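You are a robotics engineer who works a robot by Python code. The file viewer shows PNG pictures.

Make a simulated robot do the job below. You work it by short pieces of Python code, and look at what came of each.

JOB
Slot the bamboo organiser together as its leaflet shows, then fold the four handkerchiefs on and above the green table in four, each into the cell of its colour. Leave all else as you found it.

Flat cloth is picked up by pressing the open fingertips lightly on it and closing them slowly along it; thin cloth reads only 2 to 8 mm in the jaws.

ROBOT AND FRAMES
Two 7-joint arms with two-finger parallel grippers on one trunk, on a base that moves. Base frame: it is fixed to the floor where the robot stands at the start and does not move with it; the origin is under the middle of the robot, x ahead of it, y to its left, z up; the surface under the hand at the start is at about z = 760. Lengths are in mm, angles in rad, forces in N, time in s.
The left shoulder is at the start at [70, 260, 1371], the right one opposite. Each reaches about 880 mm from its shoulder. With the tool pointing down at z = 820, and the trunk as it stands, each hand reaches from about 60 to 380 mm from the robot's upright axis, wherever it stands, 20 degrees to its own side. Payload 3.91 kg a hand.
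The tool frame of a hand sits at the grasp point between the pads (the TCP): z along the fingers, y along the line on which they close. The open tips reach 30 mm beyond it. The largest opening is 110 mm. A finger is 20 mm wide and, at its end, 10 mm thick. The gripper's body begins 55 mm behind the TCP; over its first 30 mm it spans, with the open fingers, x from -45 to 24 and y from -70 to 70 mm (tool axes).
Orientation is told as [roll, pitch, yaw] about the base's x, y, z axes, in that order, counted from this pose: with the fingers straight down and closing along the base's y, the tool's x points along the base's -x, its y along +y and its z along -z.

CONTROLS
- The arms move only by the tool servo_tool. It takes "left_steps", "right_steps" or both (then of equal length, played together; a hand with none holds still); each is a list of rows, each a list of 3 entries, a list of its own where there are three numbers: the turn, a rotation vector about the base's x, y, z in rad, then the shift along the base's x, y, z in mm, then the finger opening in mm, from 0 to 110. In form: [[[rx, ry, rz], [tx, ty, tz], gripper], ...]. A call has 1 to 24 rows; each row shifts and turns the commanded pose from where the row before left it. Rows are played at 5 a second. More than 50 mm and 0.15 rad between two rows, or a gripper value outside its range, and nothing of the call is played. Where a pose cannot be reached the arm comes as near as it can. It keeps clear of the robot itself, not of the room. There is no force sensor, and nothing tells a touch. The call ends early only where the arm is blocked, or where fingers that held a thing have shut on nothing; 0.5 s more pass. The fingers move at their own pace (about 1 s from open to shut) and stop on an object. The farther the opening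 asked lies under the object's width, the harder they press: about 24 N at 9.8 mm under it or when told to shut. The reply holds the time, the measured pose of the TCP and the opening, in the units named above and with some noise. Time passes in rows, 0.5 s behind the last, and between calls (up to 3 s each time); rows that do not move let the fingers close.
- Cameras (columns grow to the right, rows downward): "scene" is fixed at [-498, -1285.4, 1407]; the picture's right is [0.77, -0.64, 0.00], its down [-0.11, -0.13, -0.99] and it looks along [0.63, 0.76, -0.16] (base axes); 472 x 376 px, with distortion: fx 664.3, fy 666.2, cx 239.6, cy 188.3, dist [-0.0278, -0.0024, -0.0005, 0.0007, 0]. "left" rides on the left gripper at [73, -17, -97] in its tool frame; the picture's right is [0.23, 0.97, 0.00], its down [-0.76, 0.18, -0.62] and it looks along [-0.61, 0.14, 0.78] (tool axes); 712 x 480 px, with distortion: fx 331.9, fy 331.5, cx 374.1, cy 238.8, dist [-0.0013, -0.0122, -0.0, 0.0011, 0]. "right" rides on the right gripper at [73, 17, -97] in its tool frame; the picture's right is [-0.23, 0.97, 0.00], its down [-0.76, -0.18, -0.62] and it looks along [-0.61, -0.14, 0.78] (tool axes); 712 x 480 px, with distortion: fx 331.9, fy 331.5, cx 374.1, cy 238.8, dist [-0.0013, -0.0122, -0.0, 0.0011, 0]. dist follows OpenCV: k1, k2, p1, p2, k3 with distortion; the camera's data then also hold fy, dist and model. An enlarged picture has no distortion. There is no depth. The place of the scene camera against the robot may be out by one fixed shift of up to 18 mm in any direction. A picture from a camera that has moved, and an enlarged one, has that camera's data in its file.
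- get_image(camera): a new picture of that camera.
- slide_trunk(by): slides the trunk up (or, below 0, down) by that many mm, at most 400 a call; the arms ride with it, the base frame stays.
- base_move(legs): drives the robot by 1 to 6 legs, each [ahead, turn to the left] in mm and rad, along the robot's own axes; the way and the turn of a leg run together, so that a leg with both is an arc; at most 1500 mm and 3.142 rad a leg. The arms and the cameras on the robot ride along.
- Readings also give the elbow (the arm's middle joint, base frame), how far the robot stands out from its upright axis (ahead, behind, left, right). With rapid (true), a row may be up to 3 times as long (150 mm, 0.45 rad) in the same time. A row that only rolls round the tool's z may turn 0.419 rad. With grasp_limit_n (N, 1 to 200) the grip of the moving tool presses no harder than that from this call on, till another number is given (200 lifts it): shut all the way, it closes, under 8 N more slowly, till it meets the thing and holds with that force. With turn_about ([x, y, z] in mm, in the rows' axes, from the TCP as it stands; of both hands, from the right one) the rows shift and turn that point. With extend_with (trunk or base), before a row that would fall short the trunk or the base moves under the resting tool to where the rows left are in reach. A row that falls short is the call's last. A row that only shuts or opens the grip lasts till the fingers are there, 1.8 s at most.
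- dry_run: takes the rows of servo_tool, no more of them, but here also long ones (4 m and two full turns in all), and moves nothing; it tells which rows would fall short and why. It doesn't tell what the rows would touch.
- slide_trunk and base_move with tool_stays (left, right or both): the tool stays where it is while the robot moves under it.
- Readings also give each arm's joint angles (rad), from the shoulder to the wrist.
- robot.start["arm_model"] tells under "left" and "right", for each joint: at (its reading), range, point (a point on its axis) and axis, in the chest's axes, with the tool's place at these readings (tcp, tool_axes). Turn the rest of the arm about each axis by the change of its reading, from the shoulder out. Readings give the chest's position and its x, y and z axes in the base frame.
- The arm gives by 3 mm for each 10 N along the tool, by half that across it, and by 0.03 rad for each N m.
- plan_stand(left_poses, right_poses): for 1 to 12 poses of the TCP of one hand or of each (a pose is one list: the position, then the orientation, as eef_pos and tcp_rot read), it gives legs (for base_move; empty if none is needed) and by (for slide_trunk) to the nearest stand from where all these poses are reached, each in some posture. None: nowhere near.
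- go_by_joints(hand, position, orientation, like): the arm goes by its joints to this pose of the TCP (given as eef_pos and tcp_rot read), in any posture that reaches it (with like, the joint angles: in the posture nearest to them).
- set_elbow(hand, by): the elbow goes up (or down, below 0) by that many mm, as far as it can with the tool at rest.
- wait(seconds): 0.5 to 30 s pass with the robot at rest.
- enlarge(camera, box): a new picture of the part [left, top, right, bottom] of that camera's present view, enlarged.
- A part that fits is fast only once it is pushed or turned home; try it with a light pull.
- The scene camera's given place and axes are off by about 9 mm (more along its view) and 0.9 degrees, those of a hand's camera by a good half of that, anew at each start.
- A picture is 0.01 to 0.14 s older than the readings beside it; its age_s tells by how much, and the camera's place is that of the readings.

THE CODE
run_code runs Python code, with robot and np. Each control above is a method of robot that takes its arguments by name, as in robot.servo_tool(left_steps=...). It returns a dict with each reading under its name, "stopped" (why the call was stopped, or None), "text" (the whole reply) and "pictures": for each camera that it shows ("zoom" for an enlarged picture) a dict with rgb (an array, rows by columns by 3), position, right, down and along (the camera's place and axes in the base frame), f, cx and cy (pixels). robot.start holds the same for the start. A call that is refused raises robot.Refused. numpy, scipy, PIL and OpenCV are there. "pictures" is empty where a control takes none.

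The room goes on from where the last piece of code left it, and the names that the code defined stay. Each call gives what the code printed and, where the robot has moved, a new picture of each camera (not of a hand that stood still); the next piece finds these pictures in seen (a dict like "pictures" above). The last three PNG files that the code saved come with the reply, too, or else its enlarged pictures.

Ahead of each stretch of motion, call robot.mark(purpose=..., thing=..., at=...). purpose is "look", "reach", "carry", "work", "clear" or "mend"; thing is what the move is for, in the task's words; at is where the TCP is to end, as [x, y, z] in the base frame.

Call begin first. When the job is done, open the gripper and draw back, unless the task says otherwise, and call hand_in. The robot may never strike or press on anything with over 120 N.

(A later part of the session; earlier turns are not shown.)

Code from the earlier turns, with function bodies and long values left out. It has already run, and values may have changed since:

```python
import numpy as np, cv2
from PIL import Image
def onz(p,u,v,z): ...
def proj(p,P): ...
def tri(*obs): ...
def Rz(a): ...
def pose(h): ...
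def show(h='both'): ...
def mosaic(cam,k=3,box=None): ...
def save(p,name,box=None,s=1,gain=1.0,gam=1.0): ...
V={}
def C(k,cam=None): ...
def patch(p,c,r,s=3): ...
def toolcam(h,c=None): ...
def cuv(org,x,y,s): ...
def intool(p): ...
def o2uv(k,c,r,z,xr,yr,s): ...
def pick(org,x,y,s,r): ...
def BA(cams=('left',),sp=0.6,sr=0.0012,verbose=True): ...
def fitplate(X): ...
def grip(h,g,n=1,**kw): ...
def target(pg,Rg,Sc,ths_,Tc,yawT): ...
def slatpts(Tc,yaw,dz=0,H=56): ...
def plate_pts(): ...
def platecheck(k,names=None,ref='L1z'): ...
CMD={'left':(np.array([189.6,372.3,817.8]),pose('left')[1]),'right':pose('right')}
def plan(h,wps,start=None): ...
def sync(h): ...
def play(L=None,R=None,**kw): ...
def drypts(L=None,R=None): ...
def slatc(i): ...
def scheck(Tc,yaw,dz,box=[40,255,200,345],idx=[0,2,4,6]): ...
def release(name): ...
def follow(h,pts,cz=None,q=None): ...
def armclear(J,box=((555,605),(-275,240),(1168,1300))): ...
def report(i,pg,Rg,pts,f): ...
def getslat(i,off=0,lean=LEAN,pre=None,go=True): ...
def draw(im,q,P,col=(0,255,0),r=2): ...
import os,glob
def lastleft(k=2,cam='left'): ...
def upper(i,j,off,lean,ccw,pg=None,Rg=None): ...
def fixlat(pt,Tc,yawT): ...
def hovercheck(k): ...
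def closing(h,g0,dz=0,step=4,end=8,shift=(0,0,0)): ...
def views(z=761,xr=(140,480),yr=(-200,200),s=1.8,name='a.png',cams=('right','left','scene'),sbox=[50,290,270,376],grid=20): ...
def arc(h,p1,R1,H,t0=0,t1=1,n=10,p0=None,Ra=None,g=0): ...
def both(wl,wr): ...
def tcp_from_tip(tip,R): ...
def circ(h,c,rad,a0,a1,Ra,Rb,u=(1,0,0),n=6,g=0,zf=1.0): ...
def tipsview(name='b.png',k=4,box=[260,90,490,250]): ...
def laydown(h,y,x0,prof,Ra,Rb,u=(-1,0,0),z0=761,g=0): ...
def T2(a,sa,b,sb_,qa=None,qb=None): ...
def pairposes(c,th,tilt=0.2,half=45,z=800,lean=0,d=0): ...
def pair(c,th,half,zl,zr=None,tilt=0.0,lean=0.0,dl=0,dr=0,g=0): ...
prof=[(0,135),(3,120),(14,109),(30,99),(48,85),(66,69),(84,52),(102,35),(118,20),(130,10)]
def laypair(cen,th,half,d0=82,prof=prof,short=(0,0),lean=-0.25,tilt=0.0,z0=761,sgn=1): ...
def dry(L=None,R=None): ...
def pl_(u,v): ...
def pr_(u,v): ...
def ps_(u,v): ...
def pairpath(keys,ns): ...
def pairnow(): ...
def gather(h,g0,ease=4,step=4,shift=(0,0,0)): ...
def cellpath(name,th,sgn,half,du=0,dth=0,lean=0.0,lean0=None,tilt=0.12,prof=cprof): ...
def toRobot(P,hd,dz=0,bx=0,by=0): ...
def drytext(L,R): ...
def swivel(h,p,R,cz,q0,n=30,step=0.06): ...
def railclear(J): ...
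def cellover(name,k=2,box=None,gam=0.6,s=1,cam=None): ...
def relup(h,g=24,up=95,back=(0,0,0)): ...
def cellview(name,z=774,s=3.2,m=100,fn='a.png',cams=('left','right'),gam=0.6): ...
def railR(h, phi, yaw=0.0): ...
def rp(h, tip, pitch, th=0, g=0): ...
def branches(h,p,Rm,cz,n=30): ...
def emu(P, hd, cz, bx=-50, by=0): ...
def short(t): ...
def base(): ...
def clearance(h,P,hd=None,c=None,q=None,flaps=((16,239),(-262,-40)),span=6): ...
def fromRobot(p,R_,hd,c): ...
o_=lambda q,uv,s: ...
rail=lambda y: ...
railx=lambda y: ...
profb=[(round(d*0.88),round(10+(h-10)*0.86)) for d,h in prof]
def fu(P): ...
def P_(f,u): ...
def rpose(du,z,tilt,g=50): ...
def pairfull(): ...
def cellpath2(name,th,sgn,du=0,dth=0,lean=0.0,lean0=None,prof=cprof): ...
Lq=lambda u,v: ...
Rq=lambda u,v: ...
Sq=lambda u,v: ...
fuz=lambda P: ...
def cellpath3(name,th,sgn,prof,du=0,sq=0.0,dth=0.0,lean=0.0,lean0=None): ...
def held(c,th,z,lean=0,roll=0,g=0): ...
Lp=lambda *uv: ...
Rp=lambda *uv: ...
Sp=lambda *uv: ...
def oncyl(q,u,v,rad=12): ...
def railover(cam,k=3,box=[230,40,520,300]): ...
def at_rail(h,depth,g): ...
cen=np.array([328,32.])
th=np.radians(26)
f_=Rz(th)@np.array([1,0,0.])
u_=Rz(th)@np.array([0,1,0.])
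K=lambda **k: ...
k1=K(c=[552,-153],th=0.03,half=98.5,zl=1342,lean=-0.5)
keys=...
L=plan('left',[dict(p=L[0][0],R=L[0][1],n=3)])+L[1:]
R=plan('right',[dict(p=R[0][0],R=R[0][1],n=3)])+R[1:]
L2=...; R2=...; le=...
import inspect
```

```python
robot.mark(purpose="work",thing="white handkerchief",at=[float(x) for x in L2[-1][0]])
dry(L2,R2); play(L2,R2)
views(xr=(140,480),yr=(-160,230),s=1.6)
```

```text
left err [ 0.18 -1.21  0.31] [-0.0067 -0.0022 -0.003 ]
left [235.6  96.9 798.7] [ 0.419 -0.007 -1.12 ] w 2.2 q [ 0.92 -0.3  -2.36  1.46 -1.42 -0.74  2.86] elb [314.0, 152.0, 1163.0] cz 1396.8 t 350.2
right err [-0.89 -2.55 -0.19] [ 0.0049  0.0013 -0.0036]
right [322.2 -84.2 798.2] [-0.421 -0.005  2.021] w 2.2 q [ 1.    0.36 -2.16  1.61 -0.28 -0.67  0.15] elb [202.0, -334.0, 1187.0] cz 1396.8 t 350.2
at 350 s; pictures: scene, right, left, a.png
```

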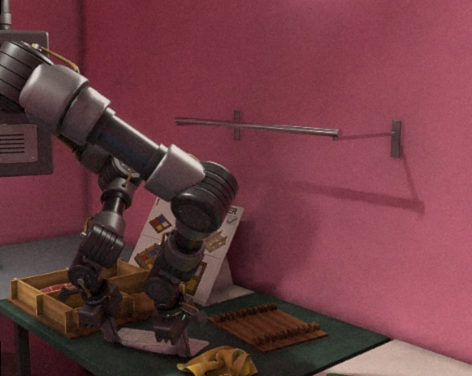

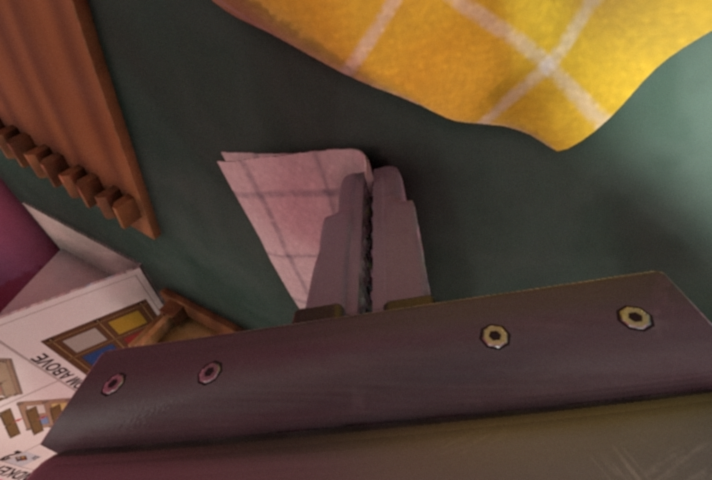

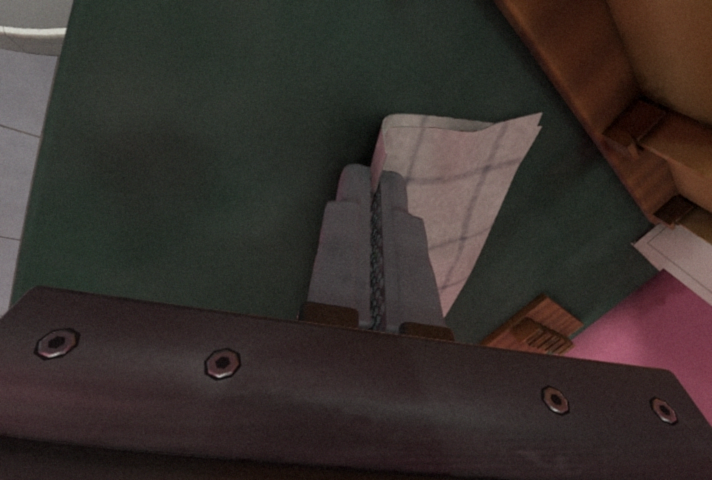

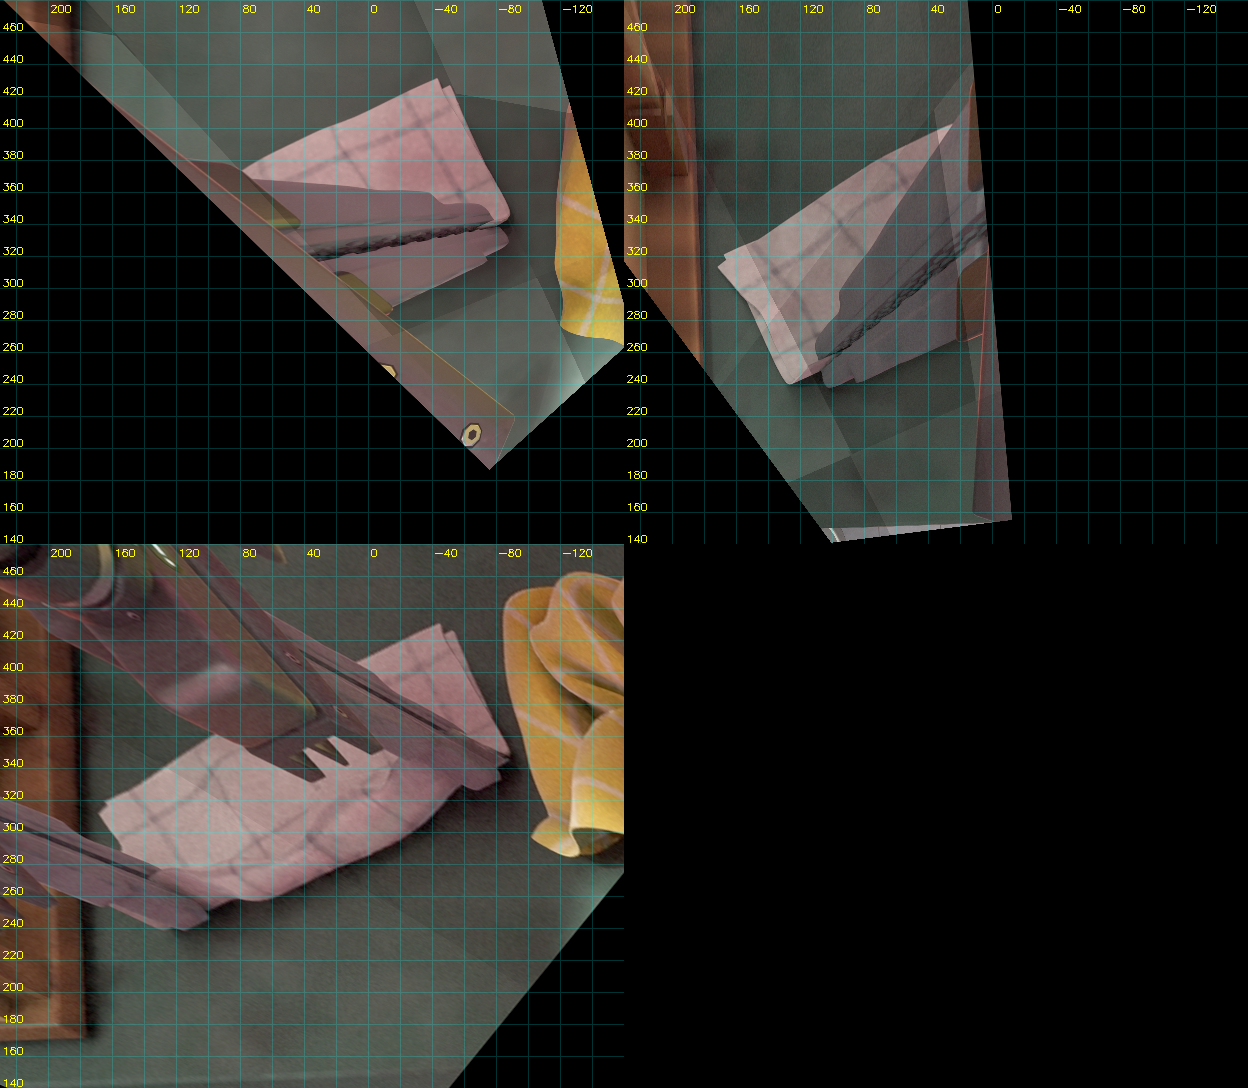

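```python
tipsview('b.png',k=4,box=[200,80,560,260])
V['sc']=mosaic('scene',6,[90,300,230,376]); save(V['sc'],'c.png',gam=0.7,s=1.5)
print(pairnow())
```

```text
(array([290.25,  13.59]), np.float64(0.45378560551852526), np.float64(99.99999999999999), np.float64(771.0), np.float64(771.0))
at 350 s; pictures: c.png
```

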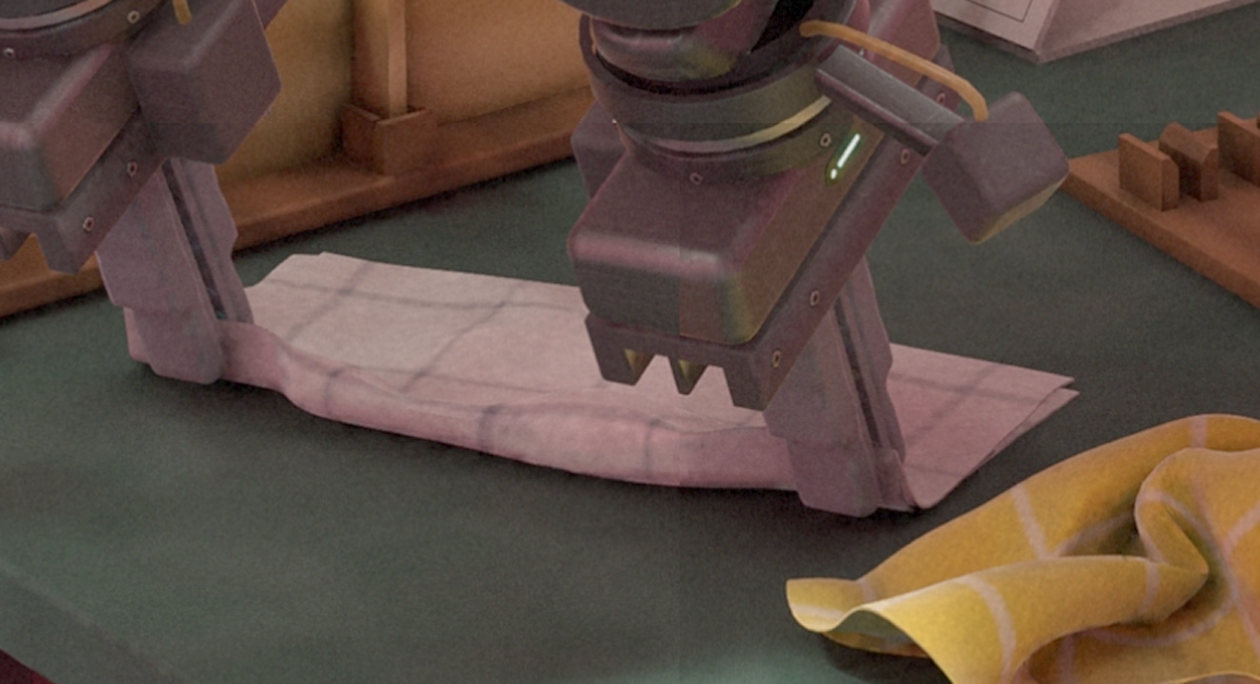

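```python
import linecache
fn=laypair.__code__.co_filename
ks=[k for k in linecache.cache.keys() if k.startswith(fn[:5])]
d_end=72-114
L=[];R=[]
for g,le,zz,xf in [(10,-0.32,769.5,3),(18,-0.2,767.5,2),(24,-0.08,766,-3),(26,0,765,-10),(26,0,764.5,-17),(26,0,764.5,-24),(28,0,768,-27),(36,0,790,-18),(48,0,815,15)]:
    l,r_=pair(cen,th,100,zz,zz,lean=le,dl=d_end+xf-g/2,dr=d_end+xf-g/2,g=g); L.append(l);R.append(r_)
dry(L,R); robot.mark(purpose='work',thing='white handkerchief',at=[float(x) for x in L[5][0]]); r=play(L,R)
views(z=764,xr=(170,470),yr=(-130,190),s=1.9,sbox=[80,295,220,376]); save(V['cscene'],'b.png',gam=0.6,s=1.8)
```

```text
left err [-0.52 -1.92  0.  ] [-0.009  -0.0021 -0.004 ]
left [237.8  97.6 845. ] [-0.002 -0.009 -1.121] w 47.8 q [ 1.06  0.04 -2.1   1.79 -1.13 -0.62  2.48] elb [401.0, 255.0, 1195.0] cz 1395.2 t 352.6
right err [-1.4  -3.16 -0.3 ] [0.0018 0.0009 0.0004]
right [324.6 -83.4 844.7] [ 0.    -0.002  2.025] w 48.1 q [ 1.14  0.18 -1.99  1.51 -1.04 -0.39  0.57] elb [261.0, -278.0, 1226.0] cz 1395.2 t 352.6
at 353 s; pictures: scene, right, left, a.png, b.png
```

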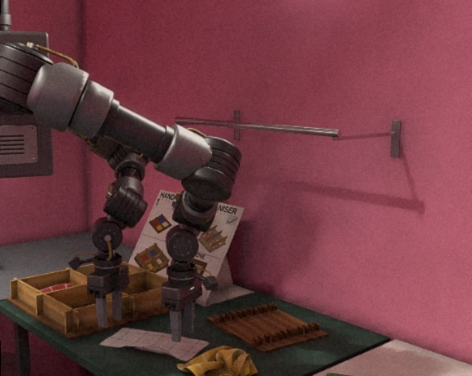

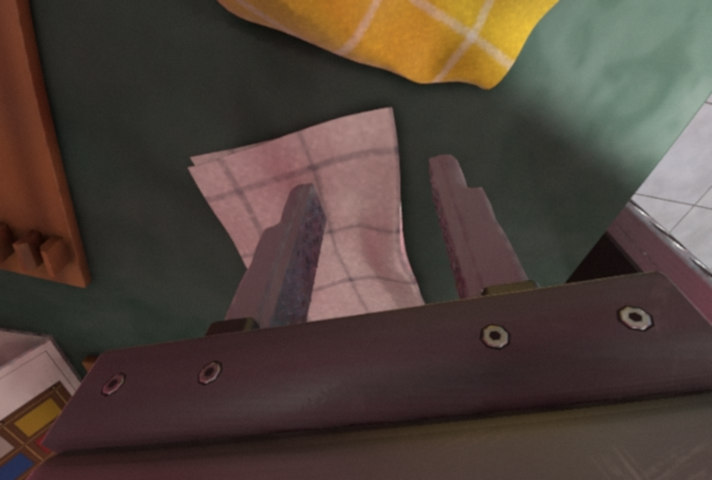

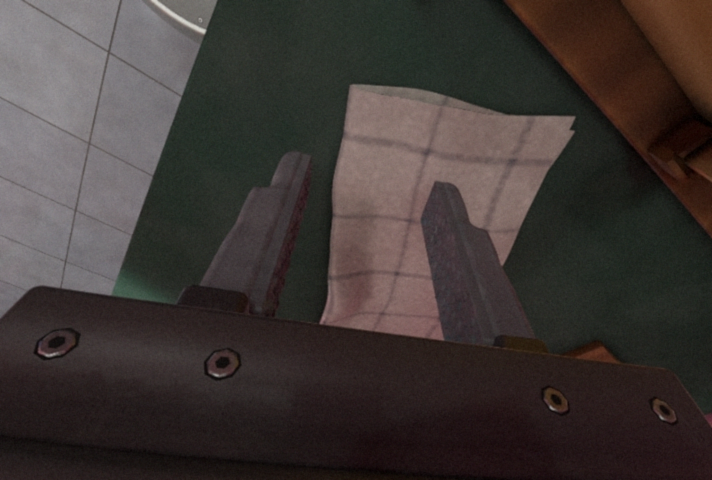

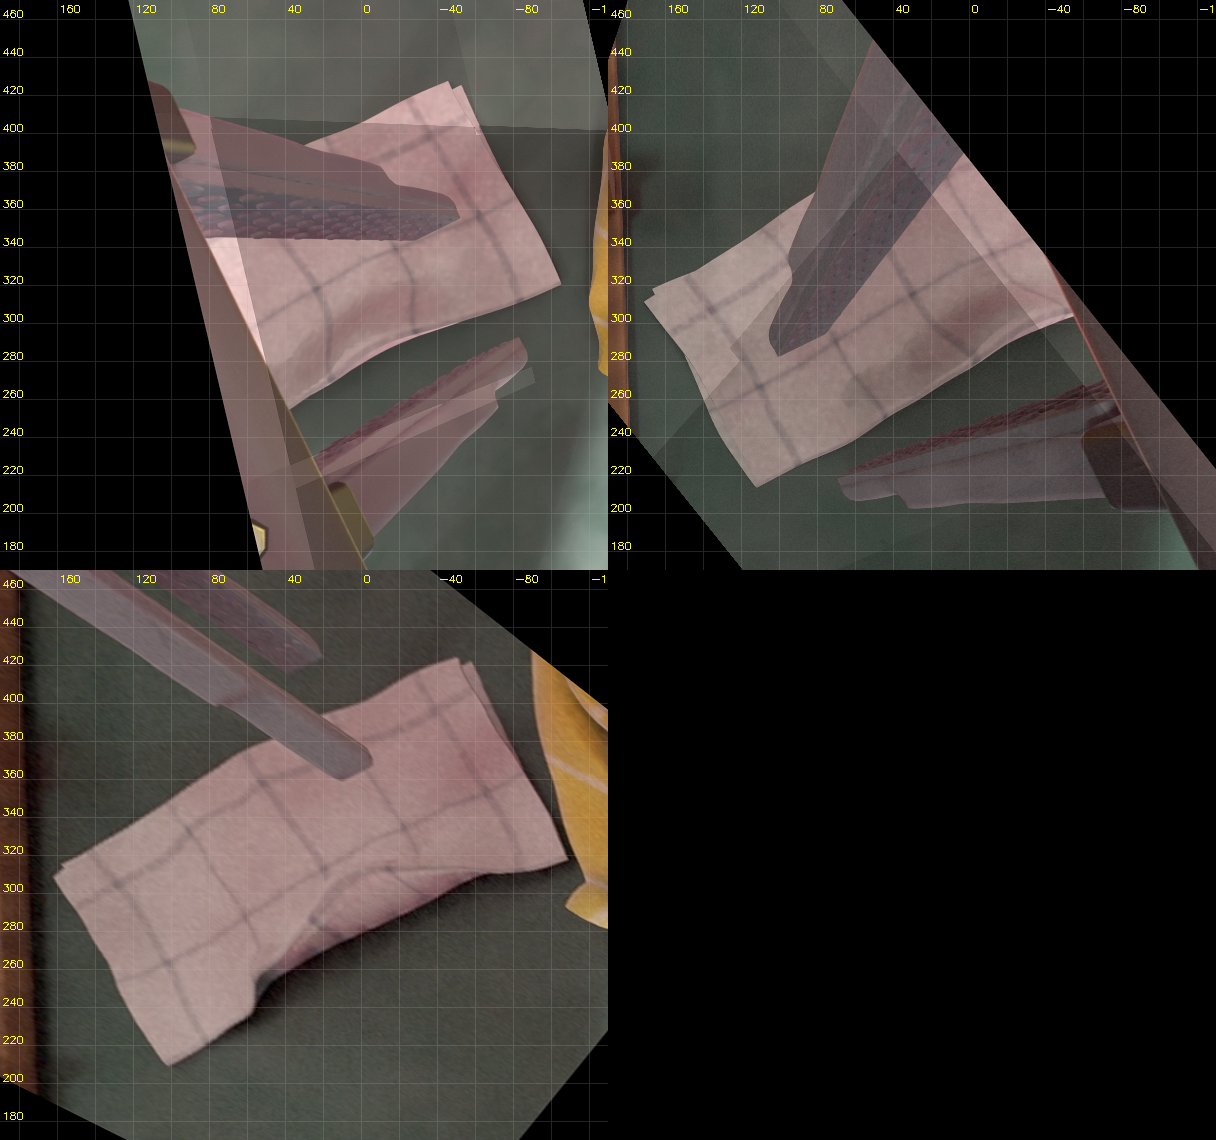

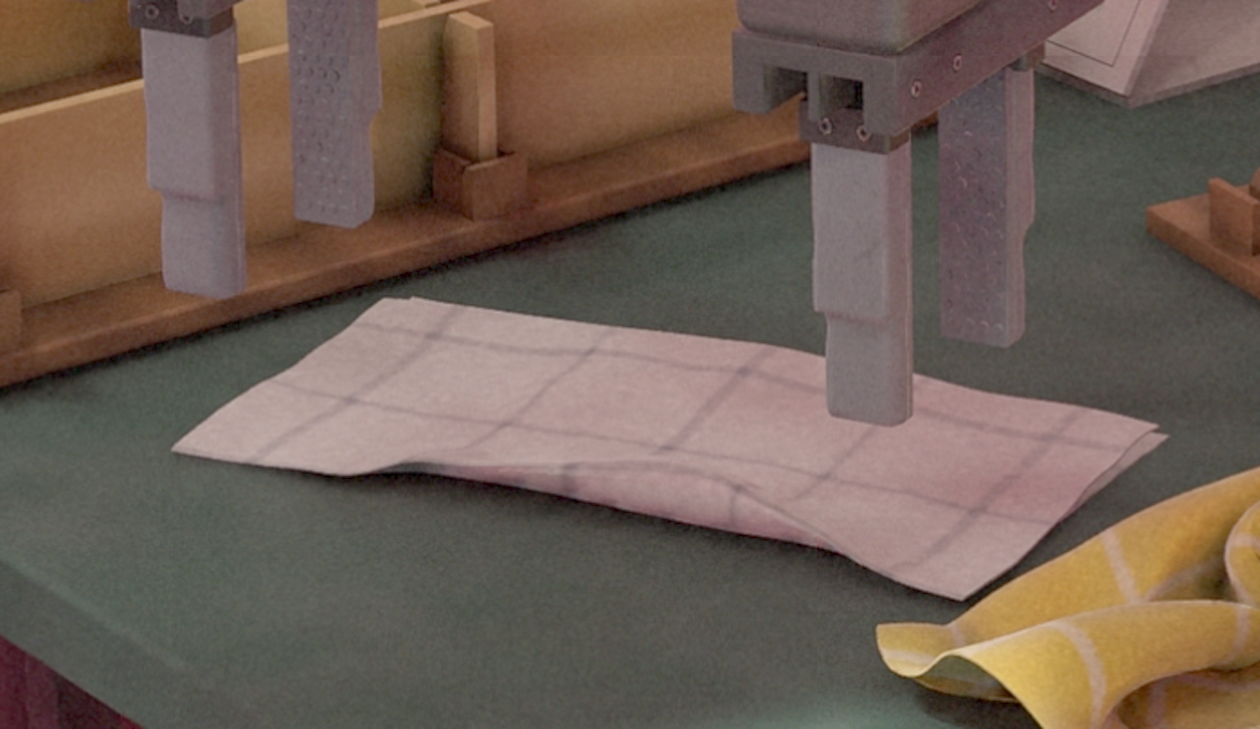

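```python
def mark_pts(name,P,box,s=1,gam=0.6):
    q=C(name); im=np.clip(255*(V[name]['rgb']/255.)**gam,0,255).astype(np.uint8).copy()
    for i,p in enumerate(P):
        uv=proj(q,np.array(p,float)); cv2.circle(im,(int(round(uv[0])),int(round(uv[1]))),3,(0,255,0),-1); cv2.putText(im,str(i),(int(uv[0])+4,int(uv[1])-4),0,0.45,(0,255,0),1)
    im=im[box[1]:box[3],box[0]:box[2]]
    return cv2.resize(im,None,fx=s,fy=s,interpolation=cv2.INTER_CUBIC)
A=np.array([267,3.]);B=np.array([370,59.5])
P=[[*(A+(B-A)*t),763] for t in (0,0.15,0.3,0.45,0.6,0.85,1)]
a=mark_pts('cleft',P,[900,600,1500,990],1.1); b=mark_pts('cright',P,[800,600,1400,990],1.1)
Image.fromarray(np.hstack([a,b])).save('a.png')
Image.fromarray(mark_pts('cscene',P,[80,130,680,360],2.2)).save('b.png')
```

```text
at 353 s; pictures: a.png, b.png
```

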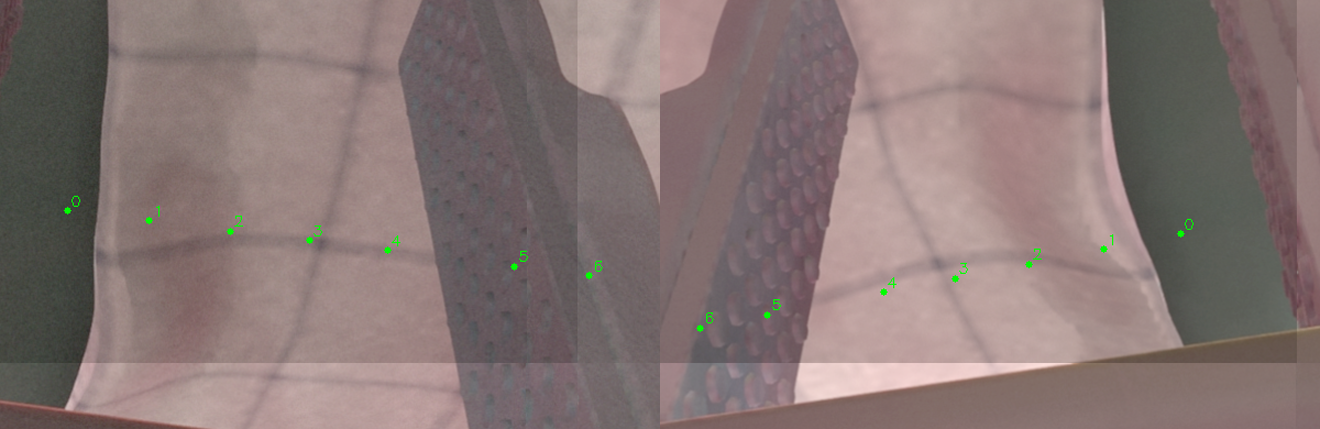

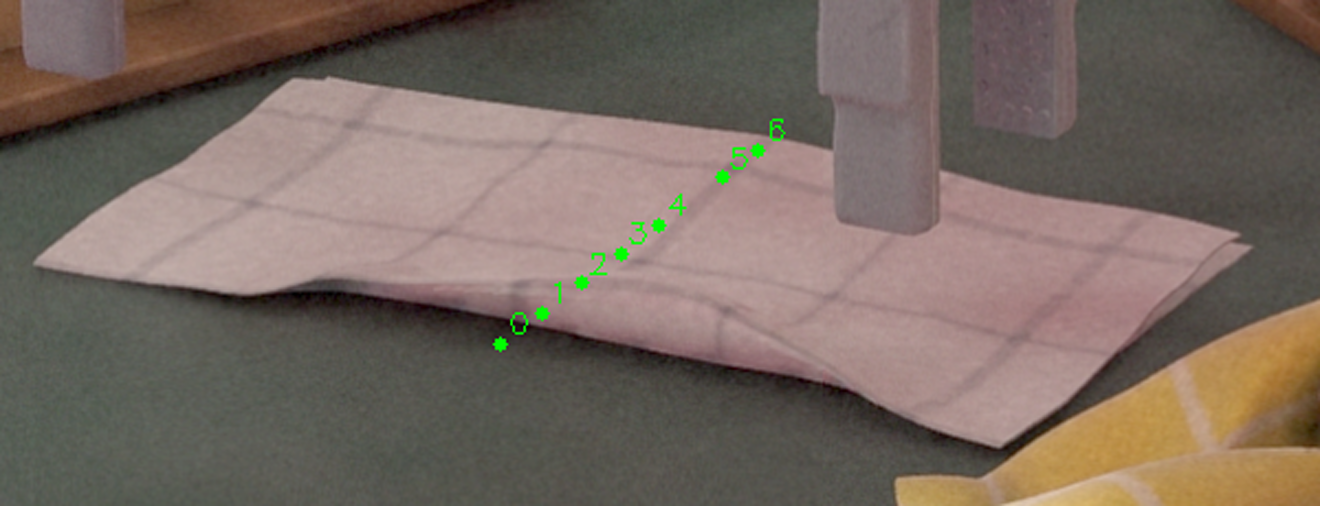

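```python
qL,qR,qS=C('cleft'),C('cright'),C('cscene')
oL=lambda u,v:(qL,900+u/1.1,600+v/1.1); oR=lambda u,v:(qR,800+(u-660)/1.1,600+v/1.1); oS=lambda u,v:(qS,80+u/2.2,130+v/2.2)
print('crease top',tri(oL(104,257),oR(1146,274)),tri(oL(104,257),oR(1146,274),oS(520,284)))
print('cross',tri(oL(319,243),oR(940,263)),tri(oL(319,243),oR(940,263),oS(630,262)))
print('far cross',onz(*oS(740,168),764), 'cross S',onz(*oS(630,262),764))
print(cen,f_,u_)
```

```text
crease top (array([275.28,   6.32, 774.19]), [0.3, 0.3]) (array([274.98,   6.48, 773.7 ]), [0.8, 0.2, 0.7])
cross (array([317.34,  27.22, 760.36]), [0.2, 0.2]) (array([316.72,  27.8 , 760.31]), [0.7, 0.6, 1.0])
far cross [359.16  50.3  764.  ] cross S [310.91  20.49 764.  ]
[328.  32.] [0.9  0.44 0.  ] [-0.44  0.9   0.  ]
at 353 s; pictures: none, as the robot has not moved
```

```python
th2=np.radians(26.5-90); u2=Rz(th2)@np.array([0,1,0.]); X0=np.array([317,27.3])
pL=X0+u2[:2]*48; pR=X0-u2[:2]*35; c2=(pL+pR)/2; h2=41.5
c0,t0,h0,zl,zr=pairnow(); print(c0,np.degrees(t0),h0)
for tl in (0.12,0.14,0.16,0.18,0.2):
    K=lambda **k:dict(dict(tilt=tl,lean=0,g=50,zr=k['zl']),**k)
    zp=755.5+10*(tl-0.12)
    keys=[K(c=c0,th=th,half=h0,zl=815,tilt=0,g=48),K(c=c2+u2[:2]*8,th=th2+0.75,half=62,zl=810,tilt=0.1),K(c=c2+u2[:2]*12,th=th2,half=h2,zl=795,zr=790),
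          K(c=c2+u2[:2]*11,th=th2,half=h2,zl=781,zr=768),K(c=c2+u2[:2]*4,th=th2,half=h2,zl=773,zr=765.5),K(c=c2,th=th2,half=h2,zl=766,zr=763.5),K(c=c2,th=th2,half=h2,zl=zp)]
    L,R=pairpath(keys,[6,6,1,1,1,2])
    try: dry(L,R); break
    except RuntimeError as e: print(tl,e)
else: raise SystemExit
print(tl); TL=tl
robot.mark(purpose='reach',thing='white handkerchief',at=[float(x) for x in L[-1][0]])
r=play(L,R)
save(mosaic('scene',6,[90,295,220,375]),'b.png',gam=0.6,s=1.6); tipsview('a.png',3,[200,60,560,300])
```

```text
[282.16   9.64] 25.999999999999982 99.99999999999999
0.12
left err [-0.27 -2.22  7.32] [-0.0004 -0.0036  0.0003]
left [362.9  48.1 792.6] [ 0.002 -0.117 -2.679] w 48.2 q [ 1.1   0.01 -2.16  1.2  -0.82 -0.14  0.41] elb [403.0, 240.0, 1208.0] cz 1396.4 t 356.4
right err [-0.96 -2.48  7.02] [ 0.0014 -0.0071  0.0032]
right [281.5   7.6 792.3] [-0.002 -0.127  0.466] w 49.2 q [ 0.79  0.13 -1.73  1.44 -1.01 -0.78  1.93] elb [199.0, -237.0, 1127.0] cz 1396.4 t 356.4
at 356 s; pictures: scene, right, left, b.png, a.png
```

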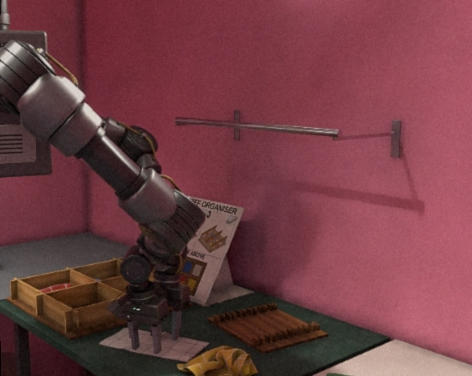

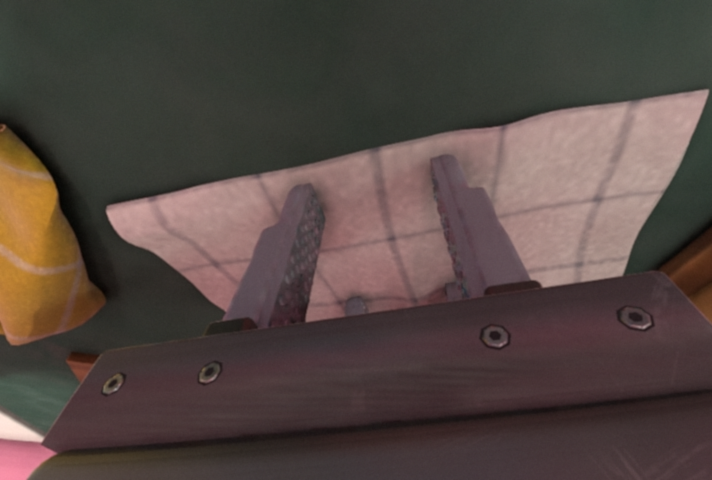

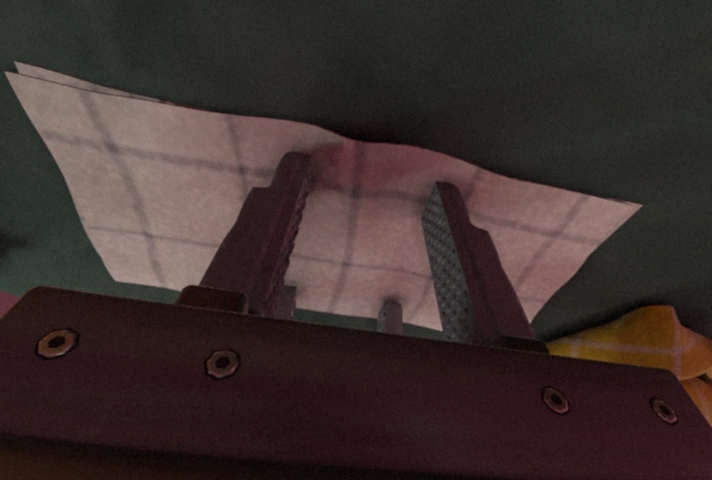

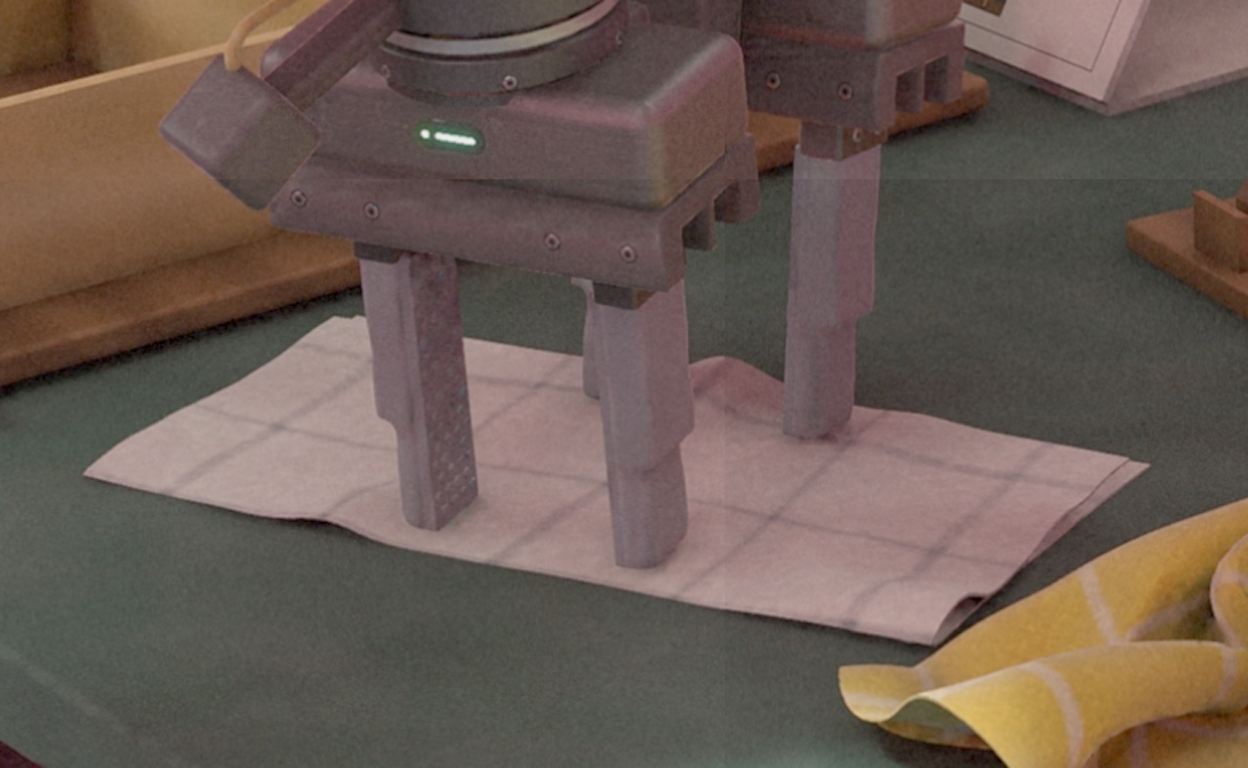

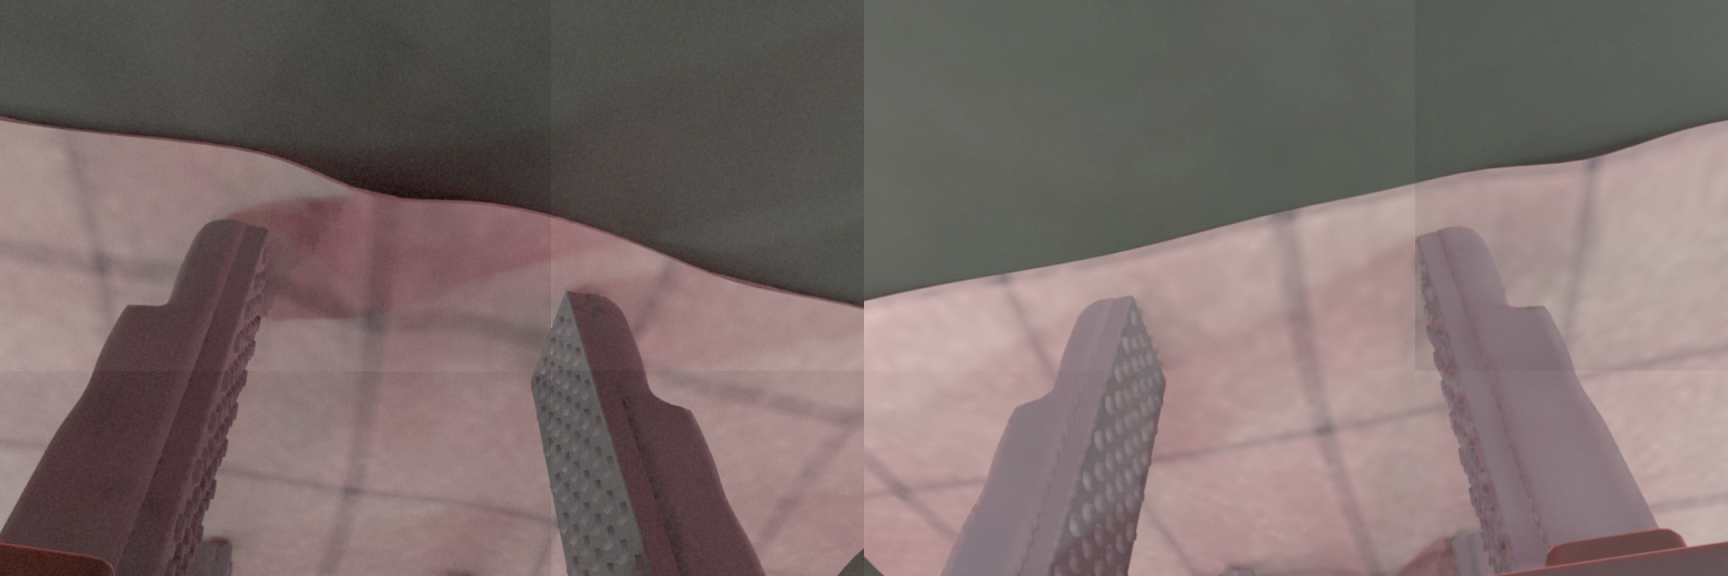

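```python
V['tl']=mosaic('left',3,[0,0,712,330]); V['tr']=mosaic('right',3,[0,0,712,330]); V['ts']=mosaic('scene',6,[90,295,220,375])
f2=Rz(th2)@np.array([1,0,0.])
def fu2(p): p=np.asarray(p)[:2]-c2; return np.round([p@f2[:2],p@u2[:2]],1)
ql_,qr_=C('tl'),C('tr')
def fromtv(u,v,right=False): 
    u=(u-(864 if right else 0))/0.8; v=v/0.8
    return (qr_ if right else ql_, u+600, v+180)
for nm,(u,v,rt) in dict(Lcross2=(350,491,0),Lcross1=(372,320,0),Ledge=(385,197,0),Rcross=(1326,431,1),Redge=(1287,212,1)).items():
    for z in (763,768,774): print(nm,z,fu2(onz(*fromtv(u,v,rt),z)),end=' | ')
    print()
for h in ('left','right'):
    p,Rm=pose(h); print(h,fu2(p+30*Rm[:,2]))
for nm,(q,u,v) in dict(Lc1=(ql_,6*3,72*3),Lc1b=(ql_,15*3,62*3),Lc2=(ql_,643*3,206*3),Rc1=(qr_,107*3,206*3),Rc2=(qr_,709*3,90*3)).items(): print(nm,fu2(onz(q,u,v,763)))
```

```text
Lcross2 763 [ 0.2 -9.4] | Lcross2 768 [-0.4 -3.5] | Lcross2 774 [-1.1  3.7] | 
Lcross1 763 [-3.6 36.5] | Lcross1 768 [-4.  40.4] | Lcross1 774 [-4.5 45. ] | 
Ledge 763 [-5.9 59.9] | Ledge 768 [-6.3 62.7] | Ledge 774 [-6.6 66. ] | 
Rcross 763 [  0.9 -11.6] | Rcross 768 [  0.3 -16.8] | Rcross 774 [ -0.4 -22.9] | 
Redge 763 [ -2.1 -63.2] | Redge 768 [ -2.5 -66.1] | Redge 774 [ -3.1 -69.6] | 
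left [ 1.9 40.4]
right [  1.8 -43.3]
Lc1 [-120.    57.6]
Lc1b [-115.6   61.6]
Lc2 [115.1  58.7]
Rc1 [119.1 -62.9]
Rc2 [-119.7  -58.5]
at 356 s; pictures: 2195_zoom.png, 2196_zoom.png, 2197_zoom.png
```

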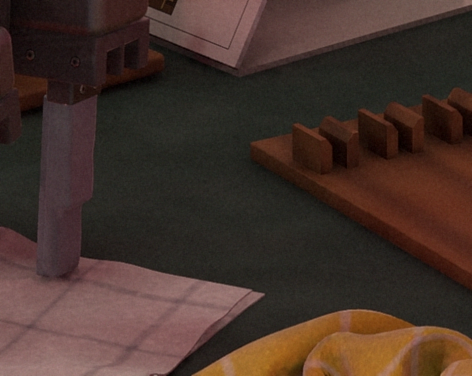

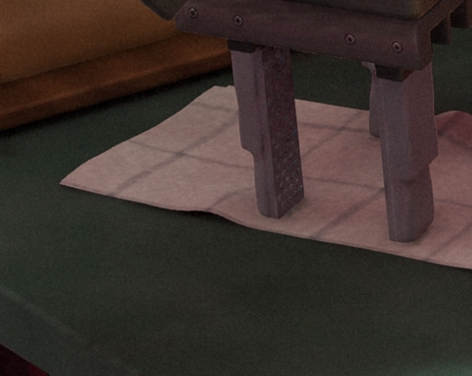

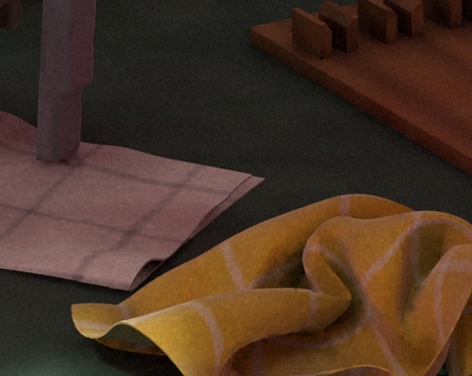

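```python
robot.mark(purpose='work',thing='white handkerchief',at=[float(x) for x in CMD['left'][0]])
r=play(gather('left',50),gather('right',50))
tipsview('a.png',3,[150,60,600,330]); save(mosaic('scene',6,[90,295,220,375]),'b.png',gam=0.6,s=1.6)
```

```text
left err [-0.87 -2.42  3.52] [0.0009 0.0027 0.0018]
left [362.3  47.9 792.8] [-0.002 -0.122 -2.677] w 11.9 q [ 1.1   0.01 -2.15  1.2  -0.83 -0.14  0.41] elb [403.0, 240.0, 1208.0] cz 1395.7 t 361.5
right err [-0.76 -1.48  3.12] [ 0.008  -0.0005  0.0003]
right [281.7   8.6 792.4] [ 0.007 -0.124  0.462] w 4.6 q [ 0.79  0.13 -1.72  1.44 -1.01 -0.77  1.93] elb [198.0, -237.0, 1125.0] cz 1395.7 t 361.5
at 362 s; pictures: scene, right, left, b.png
```

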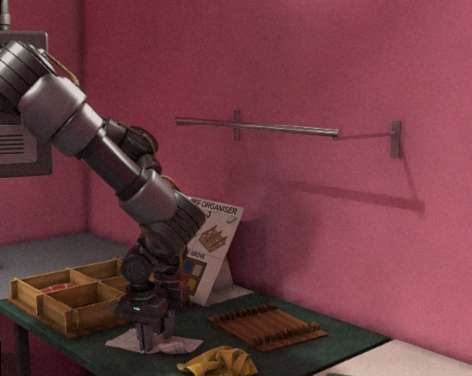

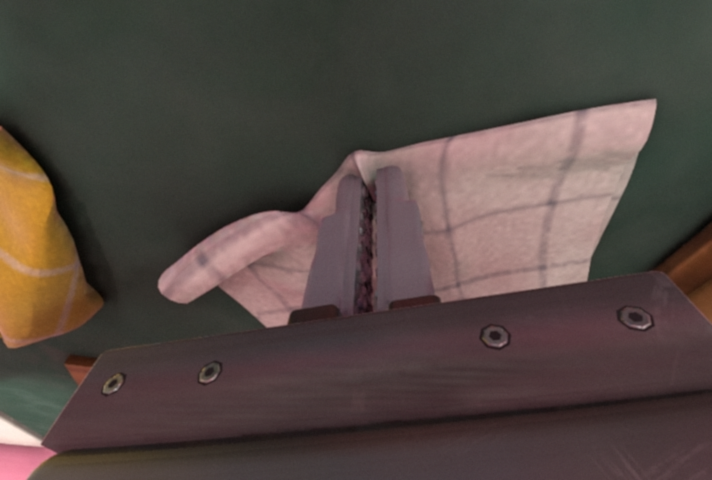

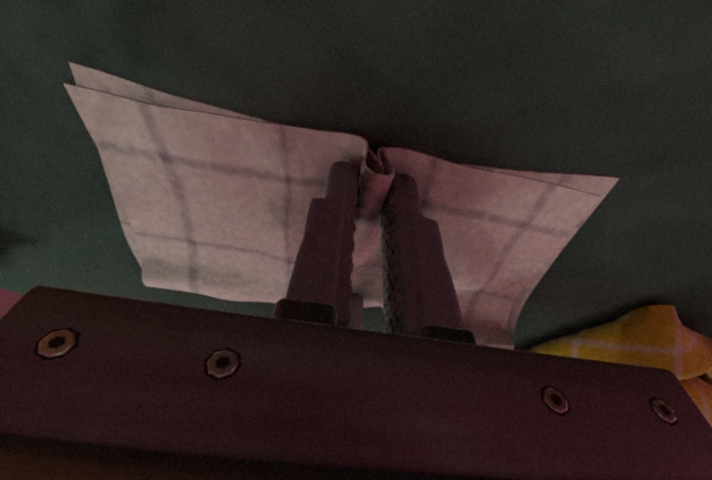

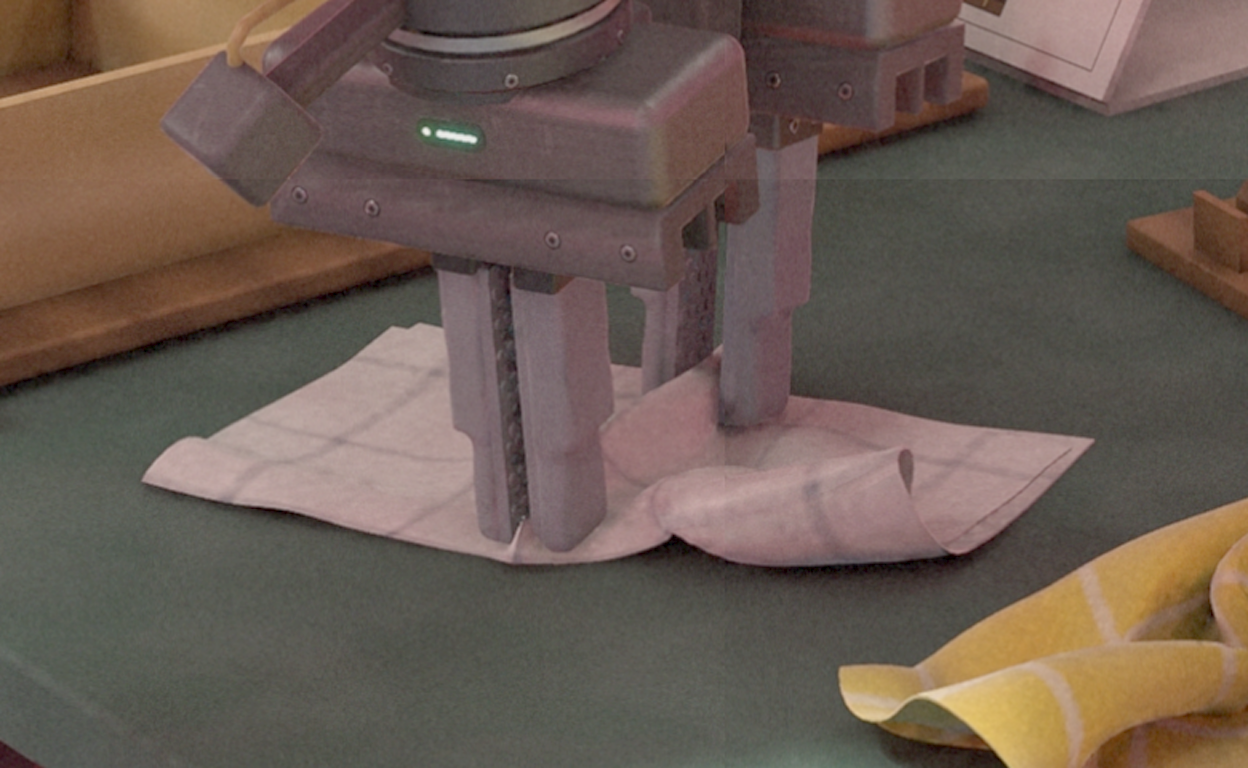

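View /tmp/a.png

```text
The path /tmp/a.png does not exist. Please provide a valid path.
```

```python
a=mosaic('left',5,[280,110,470,260]); b=mosaic('right',5,[270,110,460,260]); save(np.hstack([a['rgb'],b['rgb']]),'d.png',gam=0.55,s=0.8)
print(os.getcwd())
```

```text
/workdir/runs/start0
at 362 s; pictures: d.png
```

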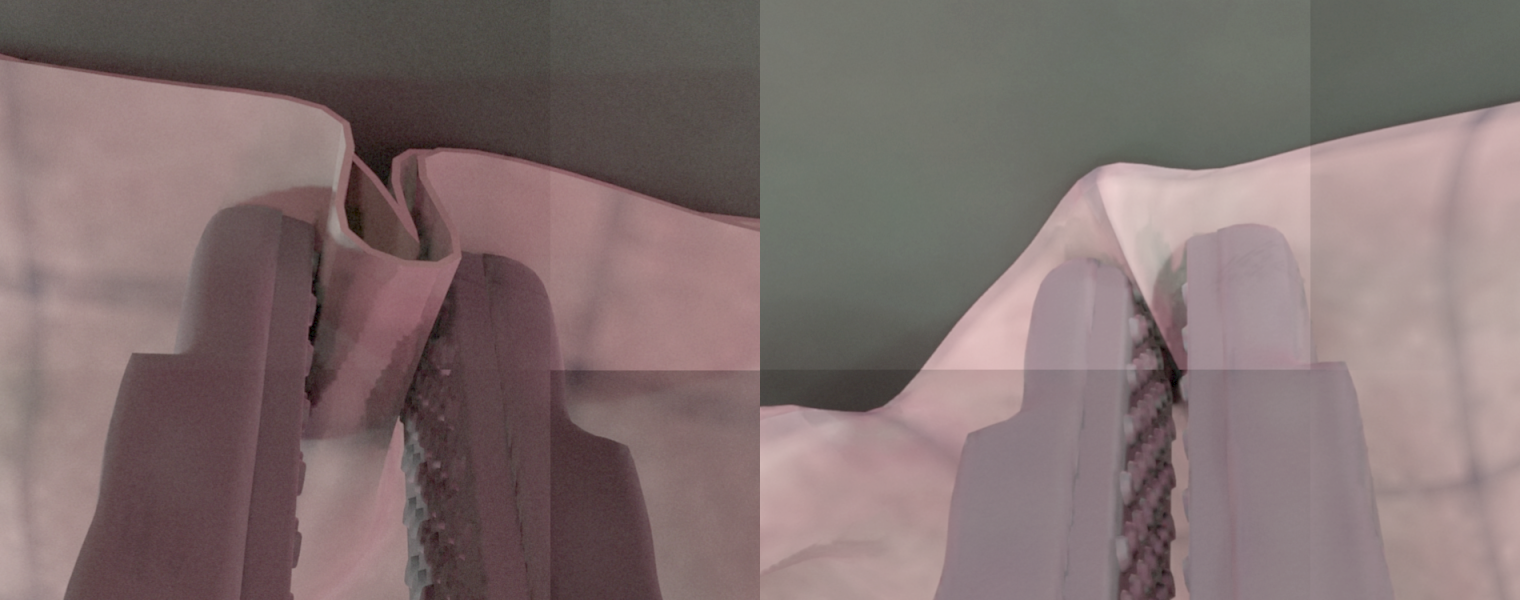

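```python
dz=[12,28,50,75,100,125,140]
L=[(CMD['left'][0]+[0,0,d],CMD['left'][1],0) for d in dz]; R=[(CMD['right'][0]+[0,0,d],CMD['right'][1],0) for d in dz]
dry(L,R); robot.mark(purpose='work',thing='white handkerchief',at=[float(x) for x in L[-1][0]]); r=play(L,R)
V['s']=mosaic('scene',6,[110,260,220,375]); save(V['s'],'b.png',gam=0.6,s=1.5); tipsview('a.png',3,[200,20,560,300])
```

```text
left err [-1.37 -1.62 -0.38] [-0.0014  0.0071  0.0018]
left [361.8  48.7 928.9] [-0.002 -0.127 -2.677] w 11.8 q [ 1.34  0.11 -2.    1.64 -1.04 -0.16  0.68] elb [449.0, 265.0, 1297.0] cz 1396.0 t 363.4
right err [-0.96 -2.68 -0.08] [-0.0009 -0.0027  0.0002]
right [281.5   7.4 929.2] [-0.002 -0.122  0.463] w 1.9 q [ 1.2   0.05 -1.91  1.88 -1.28 -0.57  2.62] elb [285.0, -234.0, 1247.0] cz 1396.0 t 363.4
at 365 s; pictures: scene, right, left, b.png, a.png
```

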